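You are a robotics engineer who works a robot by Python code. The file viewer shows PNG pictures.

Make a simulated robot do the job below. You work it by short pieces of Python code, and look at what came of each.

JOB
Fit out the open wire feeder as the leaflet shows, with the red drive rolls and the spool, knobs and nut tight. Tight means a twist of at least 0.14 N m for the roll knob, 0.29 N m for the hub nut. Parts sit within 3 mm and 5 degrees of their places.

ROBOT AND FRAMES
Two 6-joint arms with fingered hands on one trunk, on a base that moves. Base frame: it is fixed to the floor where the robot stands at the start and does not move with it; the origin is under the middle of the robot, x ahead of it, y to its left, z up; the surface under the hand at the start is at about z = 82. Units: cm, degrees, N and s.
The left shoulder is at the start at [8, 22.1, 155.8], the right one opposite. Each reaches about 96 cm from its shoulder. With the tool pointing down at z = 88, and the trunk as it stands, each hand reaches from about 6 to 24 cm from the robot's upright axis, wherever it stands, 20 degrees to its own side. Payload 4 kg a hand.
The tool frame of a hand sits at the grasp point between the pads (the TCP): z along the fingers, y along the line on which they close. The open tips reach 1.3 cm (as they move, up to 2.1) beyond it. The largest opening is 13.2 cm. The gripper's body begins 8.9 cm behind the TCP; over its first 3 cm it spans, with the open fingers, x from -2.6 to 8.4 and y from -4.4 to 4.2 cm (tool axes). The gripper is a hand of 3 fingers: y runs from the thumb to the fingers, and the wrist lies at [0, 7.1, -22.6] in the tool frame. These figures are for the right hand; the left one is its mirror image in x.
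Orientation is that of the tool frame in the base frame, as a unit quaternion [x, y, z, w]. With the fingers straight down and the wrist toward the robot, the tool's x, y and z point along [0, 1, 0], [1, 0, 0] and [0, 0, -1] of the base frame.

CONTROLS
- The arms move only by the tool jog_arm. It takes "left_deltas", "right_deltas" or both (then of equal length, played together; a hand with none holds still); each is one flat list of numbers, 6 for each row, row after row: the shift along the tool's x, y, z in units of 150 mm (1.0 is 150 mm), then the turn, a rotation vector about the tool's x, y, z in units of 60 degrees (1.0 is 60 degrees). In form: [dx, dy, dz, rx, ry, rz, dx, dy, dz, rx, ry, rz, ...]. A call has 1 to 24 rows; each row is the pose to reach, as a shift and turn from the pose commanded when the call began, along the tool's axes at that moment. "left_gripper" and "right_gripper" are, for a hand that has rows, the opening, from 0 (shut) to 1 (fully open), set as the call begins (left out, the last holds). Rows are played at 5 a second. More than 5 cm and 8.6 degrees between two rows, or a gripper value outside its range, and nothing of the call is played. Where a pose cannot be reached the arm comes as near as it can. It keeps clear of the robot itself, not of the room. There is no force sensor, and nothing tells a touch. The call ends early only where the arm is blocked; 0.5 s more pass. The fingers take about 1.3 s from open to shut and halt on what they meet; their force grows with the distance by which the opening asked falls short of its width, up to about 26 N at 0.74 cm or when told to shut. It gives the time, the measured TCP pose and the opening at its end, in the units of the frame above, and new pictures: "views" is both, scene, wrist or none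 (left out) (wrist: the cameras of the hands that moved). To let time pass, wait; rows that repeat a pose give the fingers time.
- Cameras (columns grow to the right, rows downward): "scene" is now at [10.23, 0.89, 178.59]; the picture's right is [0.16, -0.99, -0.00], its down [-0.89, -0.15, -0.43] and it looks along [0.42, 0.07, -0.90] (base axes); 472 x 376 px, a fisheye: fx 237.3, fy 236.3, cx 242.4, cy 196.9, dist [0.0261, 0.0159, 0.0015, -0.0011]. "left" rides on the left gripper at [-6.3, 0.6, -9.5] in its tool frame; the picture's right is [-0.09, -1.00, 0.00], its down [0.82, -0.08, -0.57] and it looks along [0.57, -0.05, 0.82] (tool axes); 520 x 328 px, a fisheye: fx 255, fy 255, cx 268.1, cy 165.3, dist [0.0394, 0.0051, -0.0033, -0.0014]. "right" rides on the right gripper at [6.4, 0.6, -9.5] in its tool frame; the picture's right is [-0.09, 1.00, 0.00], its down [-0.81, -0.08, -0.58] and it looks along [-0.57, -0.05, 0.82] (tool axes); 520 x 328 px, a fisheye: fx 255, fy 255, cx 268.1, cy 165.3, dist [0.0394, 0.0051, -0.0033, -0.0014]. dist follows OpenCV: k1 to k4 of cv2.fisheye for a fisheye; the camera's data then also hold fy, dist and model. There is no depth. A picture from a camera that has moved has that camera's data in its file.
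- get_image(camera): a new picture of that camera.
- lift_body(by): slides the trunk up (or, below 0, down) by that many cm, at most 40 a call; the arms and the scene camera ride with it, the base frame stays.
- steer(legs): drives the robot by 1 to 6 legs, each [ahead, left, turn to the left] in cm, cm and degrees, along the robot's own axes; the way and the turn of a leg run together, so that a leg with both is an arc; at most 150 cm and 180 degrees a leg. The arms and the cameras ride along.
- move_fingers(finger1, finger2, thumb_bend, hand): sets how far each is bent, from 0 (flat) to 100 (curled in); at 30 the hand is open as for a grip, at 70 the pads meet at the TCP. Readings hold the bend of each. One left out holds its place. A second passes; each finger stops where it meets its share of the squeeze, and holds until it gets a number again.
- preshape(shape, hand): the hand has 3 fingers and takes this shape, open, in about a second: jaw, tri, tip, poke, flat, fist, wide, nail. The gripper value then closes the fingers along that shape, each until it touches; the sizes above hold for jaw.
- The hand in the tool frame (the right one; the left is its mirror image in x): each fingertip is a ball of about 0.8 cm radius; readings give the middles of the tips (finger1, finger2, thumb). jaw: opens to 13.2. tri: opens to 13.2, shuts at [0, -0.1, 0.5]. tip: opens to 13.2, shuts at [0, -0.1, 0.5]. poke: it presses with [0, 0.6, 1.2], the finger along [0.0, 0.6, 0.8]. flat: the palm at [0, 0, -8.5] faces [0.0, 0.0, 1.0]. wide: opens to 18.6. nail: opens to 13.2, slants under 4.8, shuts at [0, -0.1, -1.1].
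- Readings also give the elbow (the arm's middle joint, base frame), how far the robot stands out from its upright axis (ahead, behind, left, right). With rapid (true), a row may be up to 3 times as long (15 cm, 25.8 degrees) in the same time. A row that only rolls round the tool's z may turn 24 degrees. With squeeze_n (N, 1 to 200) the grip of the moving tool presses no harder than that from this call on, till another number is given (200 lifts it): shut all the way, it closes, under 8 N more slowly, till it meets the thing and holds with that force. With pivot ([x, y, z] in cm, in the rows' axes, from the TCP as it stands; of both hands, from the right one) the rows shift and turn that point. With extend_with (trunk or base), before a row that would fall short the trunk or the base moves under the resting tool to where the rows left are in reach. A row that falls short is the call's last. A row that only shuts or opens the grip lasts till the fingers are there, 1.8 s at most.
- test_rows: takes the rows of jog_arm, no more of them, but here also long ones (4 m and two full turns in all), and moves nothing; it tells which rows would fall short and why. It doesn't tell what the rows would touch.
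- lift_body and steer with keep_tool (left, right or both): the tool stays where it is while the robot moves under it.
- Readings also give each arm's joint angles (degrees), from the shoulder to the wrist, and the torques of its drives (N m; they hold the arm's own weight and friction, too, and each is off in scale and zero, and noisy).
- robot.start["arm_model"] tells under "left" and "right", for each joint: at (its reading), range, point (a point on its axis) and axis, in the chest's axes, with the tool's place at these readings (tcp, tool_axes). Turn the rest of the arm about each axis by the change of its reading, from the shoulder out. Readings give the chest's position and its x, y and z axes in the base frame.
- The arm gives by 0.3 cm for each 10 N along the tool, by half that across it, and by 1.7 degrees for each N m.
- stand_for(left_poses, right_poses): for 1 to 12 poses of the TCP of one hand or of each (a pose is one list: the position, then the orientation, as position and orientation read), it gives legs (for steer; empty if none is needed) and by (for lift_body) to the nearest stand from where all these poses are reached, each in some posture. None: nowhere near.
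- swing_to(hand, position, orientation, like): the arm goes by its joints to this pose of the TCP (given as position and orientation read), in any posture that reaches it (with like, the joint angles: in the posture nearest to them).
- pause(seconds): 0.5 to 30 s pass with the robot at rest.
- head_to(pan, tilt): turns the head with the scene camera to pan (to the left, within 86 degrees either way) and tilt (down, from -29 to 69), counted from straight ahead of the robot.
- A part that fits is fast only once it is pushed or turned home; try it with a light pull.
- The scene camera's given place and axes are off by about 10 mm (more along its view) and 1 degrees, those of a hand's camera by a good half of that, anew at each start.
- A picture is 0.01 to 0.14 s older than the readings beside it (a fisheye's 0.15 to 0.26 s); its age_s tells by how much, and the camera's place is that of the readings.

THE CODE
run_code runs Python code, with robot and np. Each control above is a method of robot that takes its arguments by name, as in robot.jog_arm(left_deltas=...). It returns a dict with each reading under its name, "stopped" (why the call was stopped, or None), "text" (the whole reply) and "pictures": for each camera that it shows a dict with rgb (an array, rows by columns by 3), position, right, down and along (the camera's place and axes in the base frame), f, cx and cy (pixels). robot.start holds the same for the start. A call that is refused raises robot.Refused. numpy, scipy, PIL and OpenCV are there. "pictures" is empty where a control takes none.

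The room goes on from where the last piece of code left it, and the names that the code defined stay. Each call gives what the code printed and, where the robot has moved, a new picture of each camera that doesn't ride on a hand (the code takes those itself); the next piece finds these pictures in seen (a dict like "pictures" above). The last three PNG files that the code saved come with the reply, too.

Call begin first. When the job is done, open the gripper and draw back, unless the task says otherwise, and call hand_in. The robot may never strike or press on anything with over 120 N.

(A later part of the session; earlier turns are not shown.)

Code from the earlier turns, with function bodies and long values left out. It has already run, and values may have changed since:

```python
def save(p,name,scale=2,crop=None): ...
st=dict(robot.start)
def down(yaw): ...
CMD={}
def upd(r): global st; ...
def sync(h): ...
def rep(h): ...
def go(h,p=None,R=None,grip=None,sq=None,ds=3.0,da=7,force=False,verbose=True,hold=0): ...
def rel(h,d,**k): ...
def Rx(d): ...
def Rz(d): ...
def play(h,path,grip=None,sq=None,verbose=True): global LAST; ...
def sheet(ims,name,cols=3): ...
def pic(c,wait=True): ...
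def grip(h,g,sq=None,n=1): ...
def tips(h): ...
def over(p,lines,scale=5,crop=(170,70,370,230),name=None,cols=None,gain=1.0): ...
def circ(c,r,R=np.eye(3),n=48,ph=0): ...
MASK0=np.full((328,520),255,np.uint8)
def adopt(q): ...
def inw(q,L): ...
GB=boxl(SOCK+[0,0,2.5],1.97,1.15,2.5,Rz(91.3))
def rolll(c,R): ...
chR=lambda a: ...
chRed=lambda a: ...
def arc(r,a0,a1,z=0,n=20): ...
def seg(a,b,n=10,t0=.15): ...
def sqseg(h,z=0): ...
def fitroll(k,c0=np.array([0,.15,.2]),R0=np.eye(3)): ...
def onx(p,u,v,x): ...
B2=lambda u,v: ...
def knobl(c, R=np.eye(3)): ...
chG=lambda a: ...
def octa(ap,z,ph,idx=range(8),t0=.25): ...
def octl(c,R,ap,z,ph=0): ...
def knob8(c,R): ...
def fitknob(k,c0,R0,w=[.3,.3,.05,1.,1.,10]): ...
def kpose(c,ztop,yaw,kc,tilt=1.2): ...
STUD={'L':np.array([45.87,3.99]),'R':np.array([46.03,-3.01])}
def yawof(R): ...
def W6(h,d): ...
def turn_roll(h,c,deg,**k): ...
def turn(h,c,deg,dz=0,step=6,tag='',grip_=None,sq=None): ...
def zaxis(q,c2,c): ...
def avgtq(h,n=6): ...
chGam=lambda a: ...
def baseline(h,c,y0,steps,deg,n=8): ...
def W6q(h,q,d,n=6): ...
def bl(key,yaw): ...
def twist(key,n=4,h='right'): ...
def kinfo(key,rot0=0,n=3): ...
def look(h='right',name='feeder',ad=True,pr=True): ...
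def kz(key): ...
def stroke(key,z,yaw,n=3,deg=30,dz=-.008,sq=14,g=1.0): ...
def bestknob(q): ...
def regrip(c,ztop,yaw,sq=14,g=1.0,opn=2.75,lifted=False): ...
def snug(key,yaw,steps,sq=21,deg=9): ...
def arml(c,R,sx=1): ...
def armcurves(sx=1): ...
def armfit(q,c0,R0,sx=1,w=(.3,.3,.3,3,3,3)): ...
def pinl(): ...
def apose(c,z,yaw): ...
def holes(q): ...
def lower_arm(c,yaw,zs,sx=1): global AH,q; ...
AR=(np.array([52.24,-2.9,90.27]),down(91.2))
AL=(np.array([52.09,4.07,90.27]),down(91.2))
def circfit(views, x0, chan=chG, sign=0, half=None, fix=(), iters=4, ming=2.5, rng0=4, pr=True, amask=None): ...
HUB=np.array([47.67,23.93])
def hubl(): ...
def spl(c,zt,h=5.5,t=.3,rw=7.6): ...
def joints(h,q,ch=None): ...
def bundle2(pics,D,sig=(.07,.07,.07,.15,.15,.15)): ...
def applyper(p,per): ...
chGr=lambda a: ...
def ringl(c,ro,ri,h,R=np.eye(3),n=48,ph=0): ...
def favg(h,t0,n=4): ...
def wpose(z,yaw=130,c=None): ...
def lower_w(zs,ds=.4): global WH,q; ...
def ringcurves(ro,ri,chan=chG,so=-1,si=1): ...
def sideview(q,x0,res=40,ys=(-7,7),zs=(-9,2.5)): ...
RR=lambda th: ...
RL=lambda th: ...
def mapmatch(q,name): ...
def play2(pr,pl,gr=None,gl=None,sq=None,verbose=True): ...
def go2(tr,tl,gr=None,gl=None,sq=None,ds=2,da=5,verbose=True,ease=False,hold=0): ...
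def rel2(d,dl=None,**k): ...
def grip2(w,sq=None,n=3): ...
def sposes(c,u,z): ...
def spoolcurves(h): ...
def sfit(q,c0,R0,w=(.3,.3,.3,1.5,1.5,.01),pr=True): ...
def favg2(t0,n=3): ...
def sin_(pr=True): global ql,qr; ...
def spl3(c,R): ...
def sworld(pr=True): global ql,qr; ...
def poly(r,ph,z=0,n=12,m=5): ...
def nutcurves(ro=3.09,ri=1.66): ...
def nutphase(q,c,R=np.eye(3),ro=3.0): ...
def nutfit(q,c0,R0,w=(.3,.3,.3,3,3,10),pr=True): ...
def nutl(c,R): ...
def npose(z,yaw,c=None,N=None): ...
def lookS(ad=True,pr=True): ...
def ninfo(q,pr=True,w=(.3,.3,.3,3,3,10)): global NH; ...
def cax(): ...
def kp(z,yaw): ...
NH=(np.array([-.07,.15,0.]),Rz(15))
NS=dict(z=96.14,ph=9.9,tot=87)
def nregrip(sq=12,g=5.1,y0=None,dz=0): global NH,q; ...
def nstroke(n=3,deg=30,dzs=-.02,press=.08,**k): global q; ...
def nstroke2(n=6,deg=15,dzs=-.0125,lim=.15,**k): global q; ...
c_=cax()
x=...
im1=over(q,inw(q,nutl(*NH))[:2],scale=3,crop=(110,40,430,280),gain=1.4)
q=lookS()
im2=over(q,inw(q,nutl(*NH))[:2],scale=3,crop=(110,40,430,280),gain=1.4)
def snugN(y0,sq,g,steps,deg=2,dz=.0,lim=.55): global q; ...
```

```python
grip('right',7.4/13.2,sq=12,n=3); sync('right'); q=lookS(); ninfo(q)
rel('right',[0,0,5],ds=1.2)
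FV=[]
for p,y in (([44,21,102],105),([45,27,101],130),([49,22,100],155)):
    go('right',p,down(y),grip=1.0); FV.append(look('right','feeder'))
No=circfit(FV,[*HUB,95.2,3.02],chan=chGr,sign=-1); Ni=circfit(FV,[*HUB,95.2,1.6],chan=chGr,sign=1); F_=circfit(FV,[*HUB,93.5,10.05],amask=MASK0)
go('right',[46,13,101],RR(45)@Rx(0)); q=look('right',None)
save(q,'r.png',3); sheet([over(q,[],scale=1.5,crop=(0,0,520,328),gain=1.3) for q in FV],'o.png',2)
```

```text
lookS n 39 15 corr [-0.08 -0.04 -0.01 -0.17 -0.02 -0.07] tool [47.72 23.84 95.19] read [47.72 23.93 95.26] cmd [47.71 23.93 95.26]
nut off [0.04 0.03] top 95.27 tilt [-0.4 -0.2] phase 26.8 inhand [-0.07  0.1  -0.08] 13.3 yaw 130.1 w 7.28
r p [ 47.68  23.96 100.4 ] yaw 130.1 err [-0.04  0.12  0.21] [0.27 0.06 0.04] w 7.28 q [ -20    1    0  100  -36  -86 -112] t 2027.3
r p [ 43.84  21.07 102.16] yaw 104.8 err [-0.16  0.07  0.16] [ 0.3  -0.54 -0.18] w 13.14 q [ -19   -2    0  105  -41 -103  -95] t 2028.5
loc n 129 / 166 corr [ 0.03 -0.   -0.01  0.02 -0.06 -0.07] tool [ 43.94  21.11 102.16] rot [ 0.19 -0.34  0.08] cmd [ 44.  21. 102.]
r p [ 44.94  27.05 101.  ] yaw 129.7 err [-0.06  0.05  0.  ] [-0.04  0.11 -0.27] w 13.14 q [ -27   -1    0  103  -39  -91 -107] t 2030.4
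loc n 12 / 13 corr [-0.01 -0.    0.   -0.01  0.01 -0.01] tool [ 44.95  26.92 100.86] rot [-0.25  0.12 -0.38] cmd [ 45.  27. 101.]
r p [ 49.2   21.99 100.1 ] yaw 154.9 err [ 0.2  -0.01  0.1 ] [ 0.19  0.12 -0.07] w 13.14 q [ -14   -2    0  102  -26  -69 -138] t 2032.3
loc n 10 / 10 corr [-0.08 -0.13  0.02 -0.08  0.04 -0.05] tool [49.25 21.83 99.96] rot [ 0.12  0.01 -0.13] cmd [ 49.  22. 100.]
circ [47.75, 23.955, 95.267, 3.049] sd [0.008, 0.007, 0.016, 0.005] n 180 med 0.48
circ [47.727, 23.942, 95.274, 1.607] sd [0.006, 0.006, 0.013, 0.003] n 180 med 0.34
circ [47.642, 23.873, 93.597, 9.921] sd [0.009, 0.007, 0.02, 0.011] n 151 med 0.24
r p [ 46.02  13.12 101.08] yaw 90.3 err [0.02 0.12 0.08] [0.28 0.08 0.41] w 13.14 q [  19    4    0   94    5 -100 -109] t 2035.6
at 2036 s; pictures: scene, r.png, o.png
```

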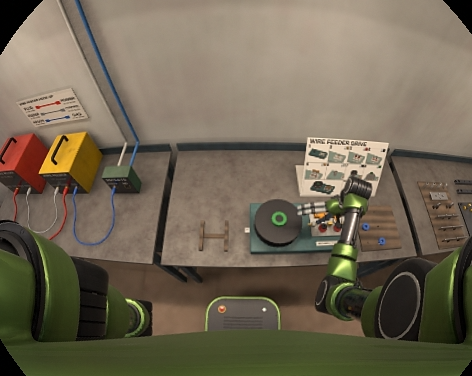

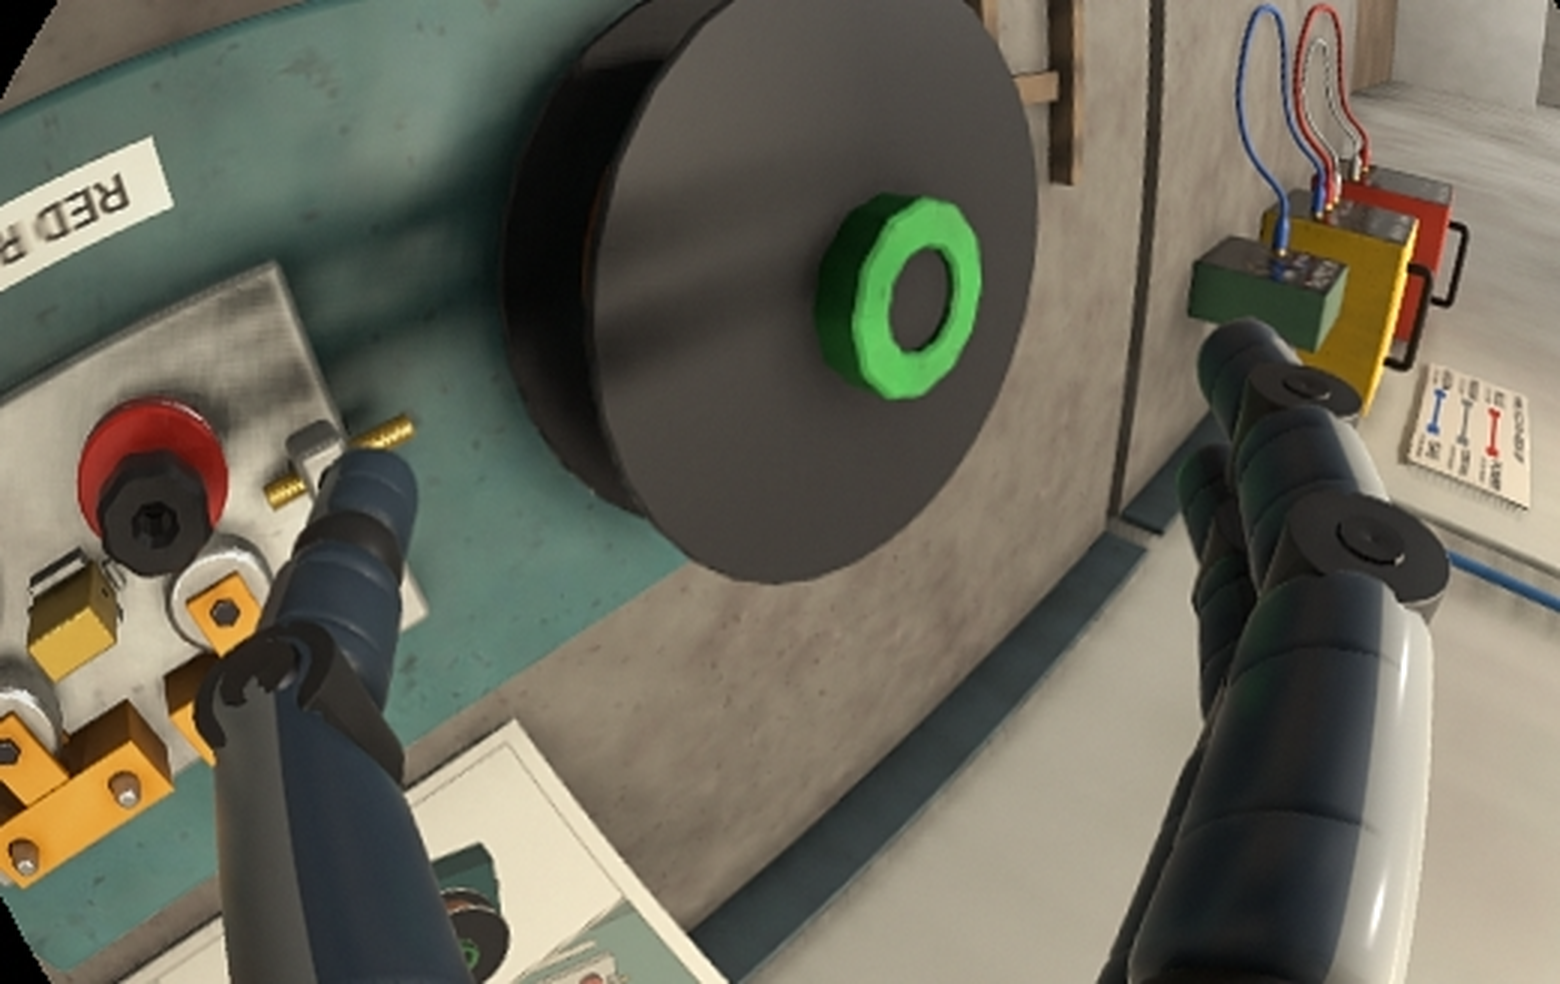

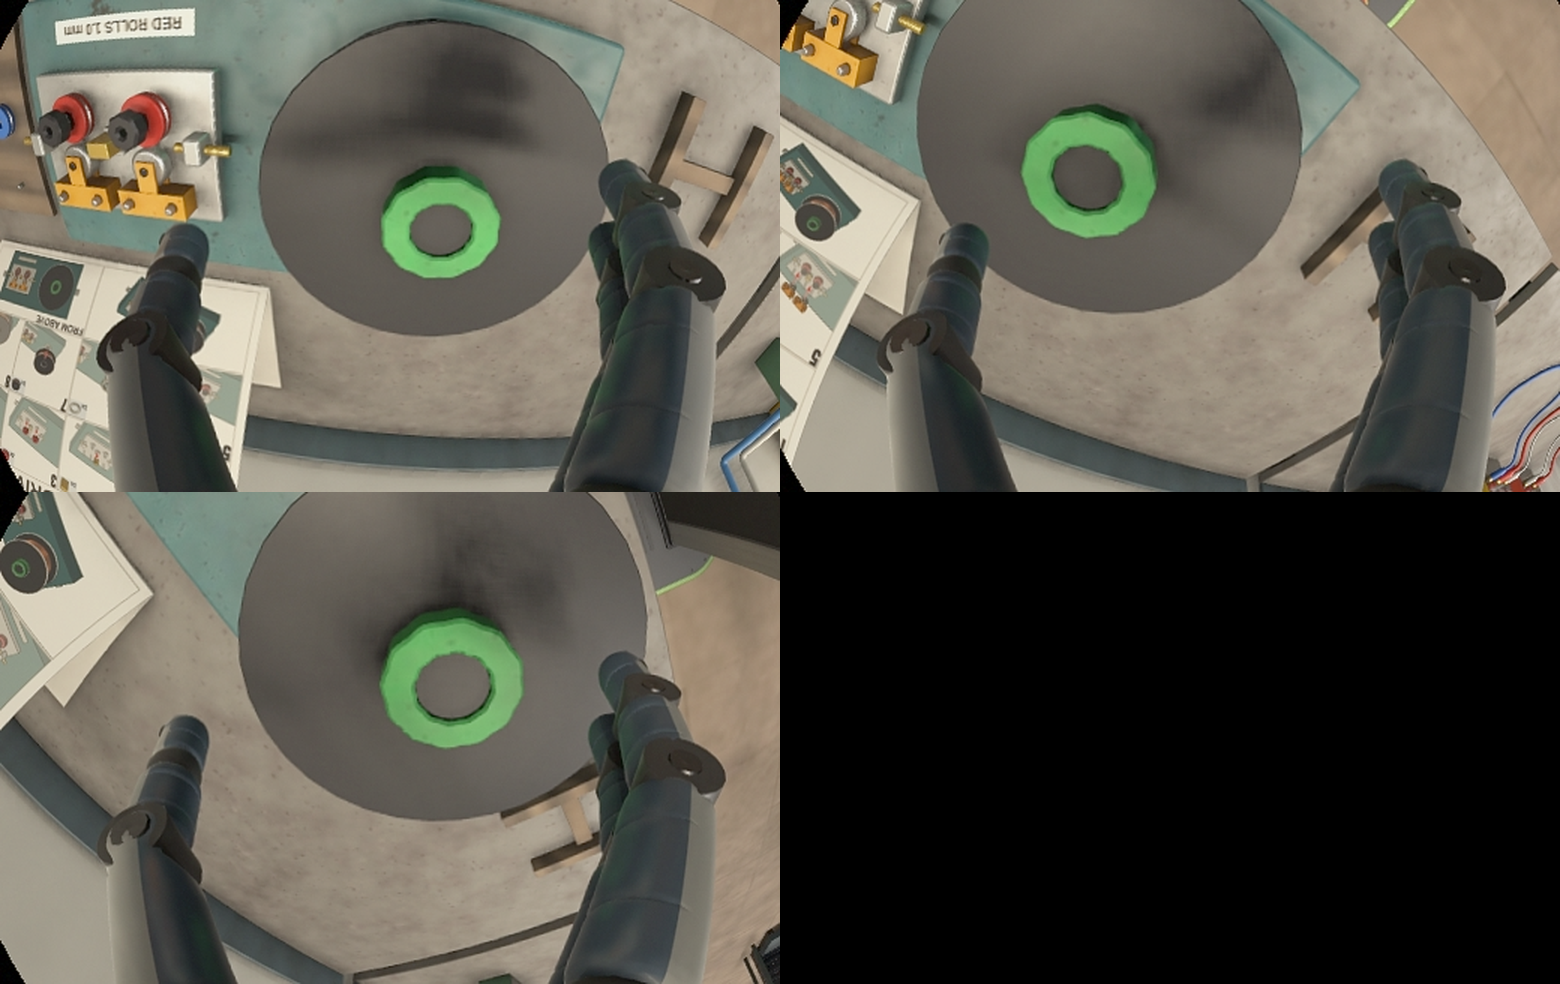

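```python
go('right',[47,8,103],down(100))
ims=[]
for p,y in (([49,0.5,98.5],92),([50,-2,99],130)):
    go('right',p,down(y)); q=look('right','feeder')
    L=arml(*AL,1)[:1]+arml(*AR,1)[:1]+GB+[circ([*STUD[k],92.06],1.25) for k in STUD]
    ims.append(over(q,L,scale=3,crop=(100,10,420,250)))
sheet(ims,'o.png',2)
go('right',[44,-8,108],down(110))
go('right',[38,-14,112],down(120))
s=pic('scene'); save(s,'s.png',5,crop=(180,125,420,275))
```

```text
r p [ 47.03   7.95 102.86] yaw 100.0 err [ 0.03 -0.05 -0.14] [-0.24  0.09 -0.02] w 13.14 q [   1    1    0  103  -40  -94 -107] t 2038.0
r p [49.01  0.6  98.43] yaw 91.9 err [ 0.01  0.1  -0.07] [-0.12  0.11 -0.05] w 13.14 q [  11    6    0   90  -39  -87 -104] t 2039.4
loc n 33 / 37 corr [-0.06  0.03  0.1   0.05 -0.01 -0.04] tool [48.99  0.55 98.43] rot [-0.15  0.05 -0.06] cmd [49.   0.5 98.5]
r p [49.85 -1.97 99.  ] yaw 129.9 err [-0.15  0.03  0.  ] [ 0.11  0.04 -0.12] w 13.14 q [  18    3    0   95  -22  -64 -144] t 2041.6
loc n 89 / 104 corr [-0.05 -0.1  -0.02 -0.04  0.05 -0.01] tool [50.   -2.01 98.95] rot [ 0.1   0.16 -0.13] cmd [50. -2. 99.]
r p [ 44.05  -8.08 107.87] yaw 110.0 err [ 0.05 -0.08 -0.13] [ 0.13 -0.09  0.04] w 13.14 q [  26    2    0  111  -26  -82 -140] t 2043.6
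r p [ 37.89 -14.2  111.86] yaw 120.3 err [-0.11 -0.2  -0.14] [0.11 0.03 0.27] w 13.14 q [  41    1    0  119  -12  -82 -163] t 2045.0
at 2046 s; pictures: scene, o.png, s.png
```

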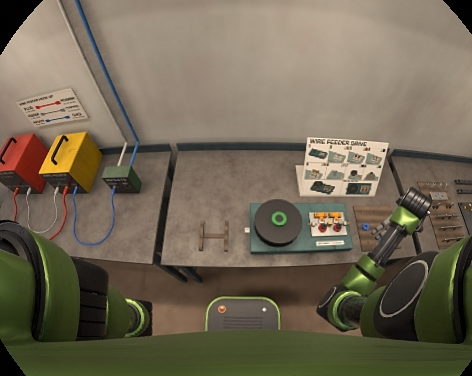

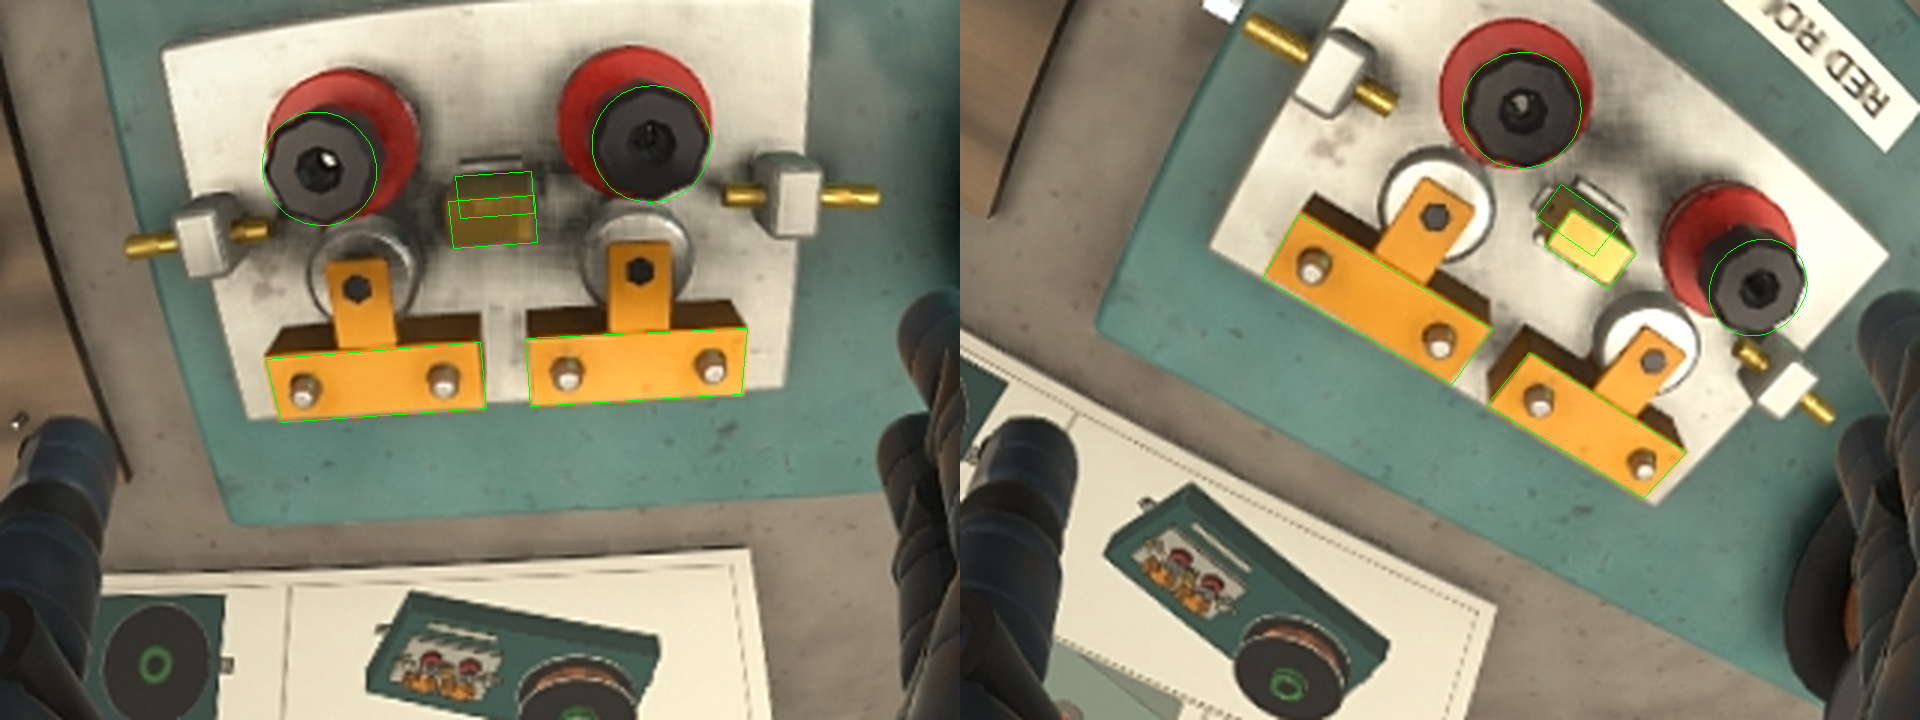

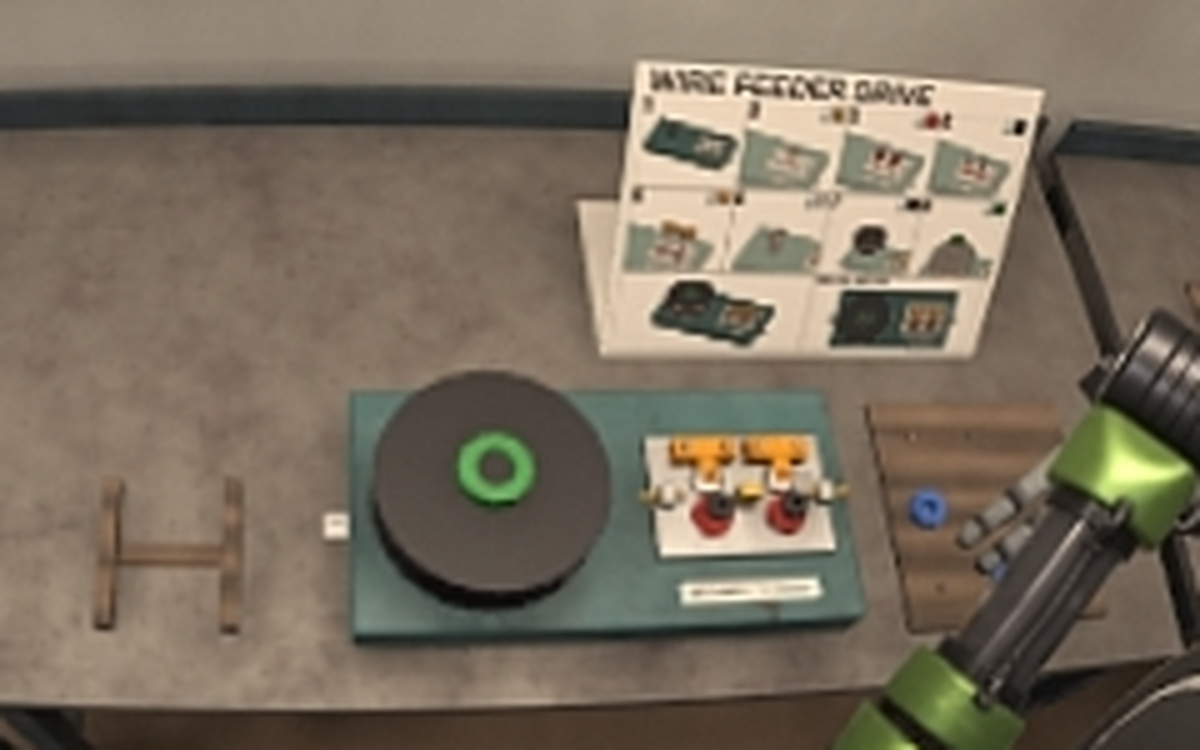

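```python
sync('left'); grip('left',1.0,sq=200,n=3)
r=upd(robot.steer(legs=[[-15,0,0]])); print(r['stopped']); sync('left'); sync('right')
upd(robot.pause(seconds=2)); rep('left'); rep('right')
s=pic('scene'); save(s,'s.png',5,crop=(180,105,420,255))
```

```text
None
l p [-13.91 120.14 113.81] yaw 95.0 err [-0.5   0.01 -0.05] [ 0.17 -0.15  0.02] w 13.13 q [ 95   5   0 101   0 -70   0] t 2050.7
r p [ 22.96 -14.28 111.85] yaw 120.1 err [-0.49  0.17  0.08] [-0.05 -0.25 -0.  ] w 13.14 q [  41    1    0  119  -12  -82 -163] t 2050.7
at 2051 s; pictures: scene, s.png
```

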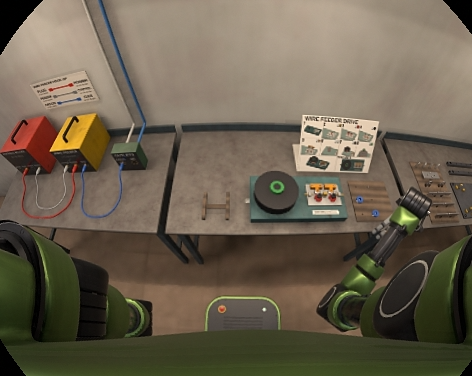

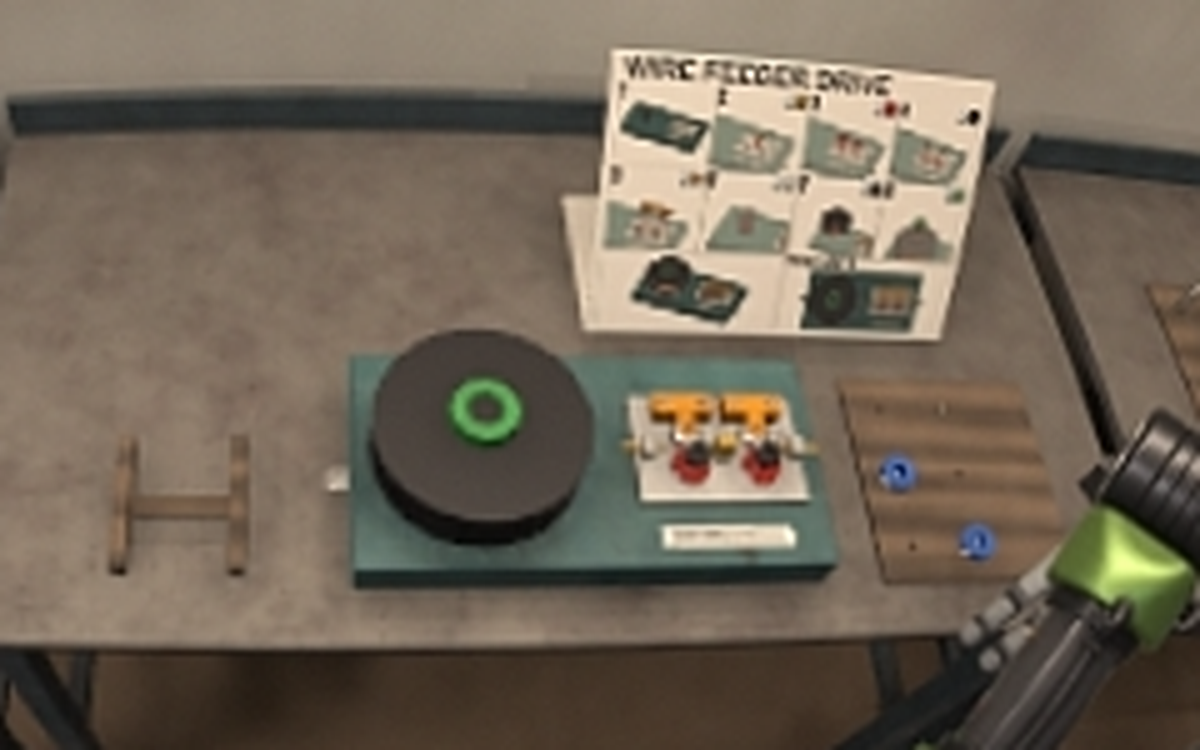

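Request:
hand_in()

```text
Handed in.
```

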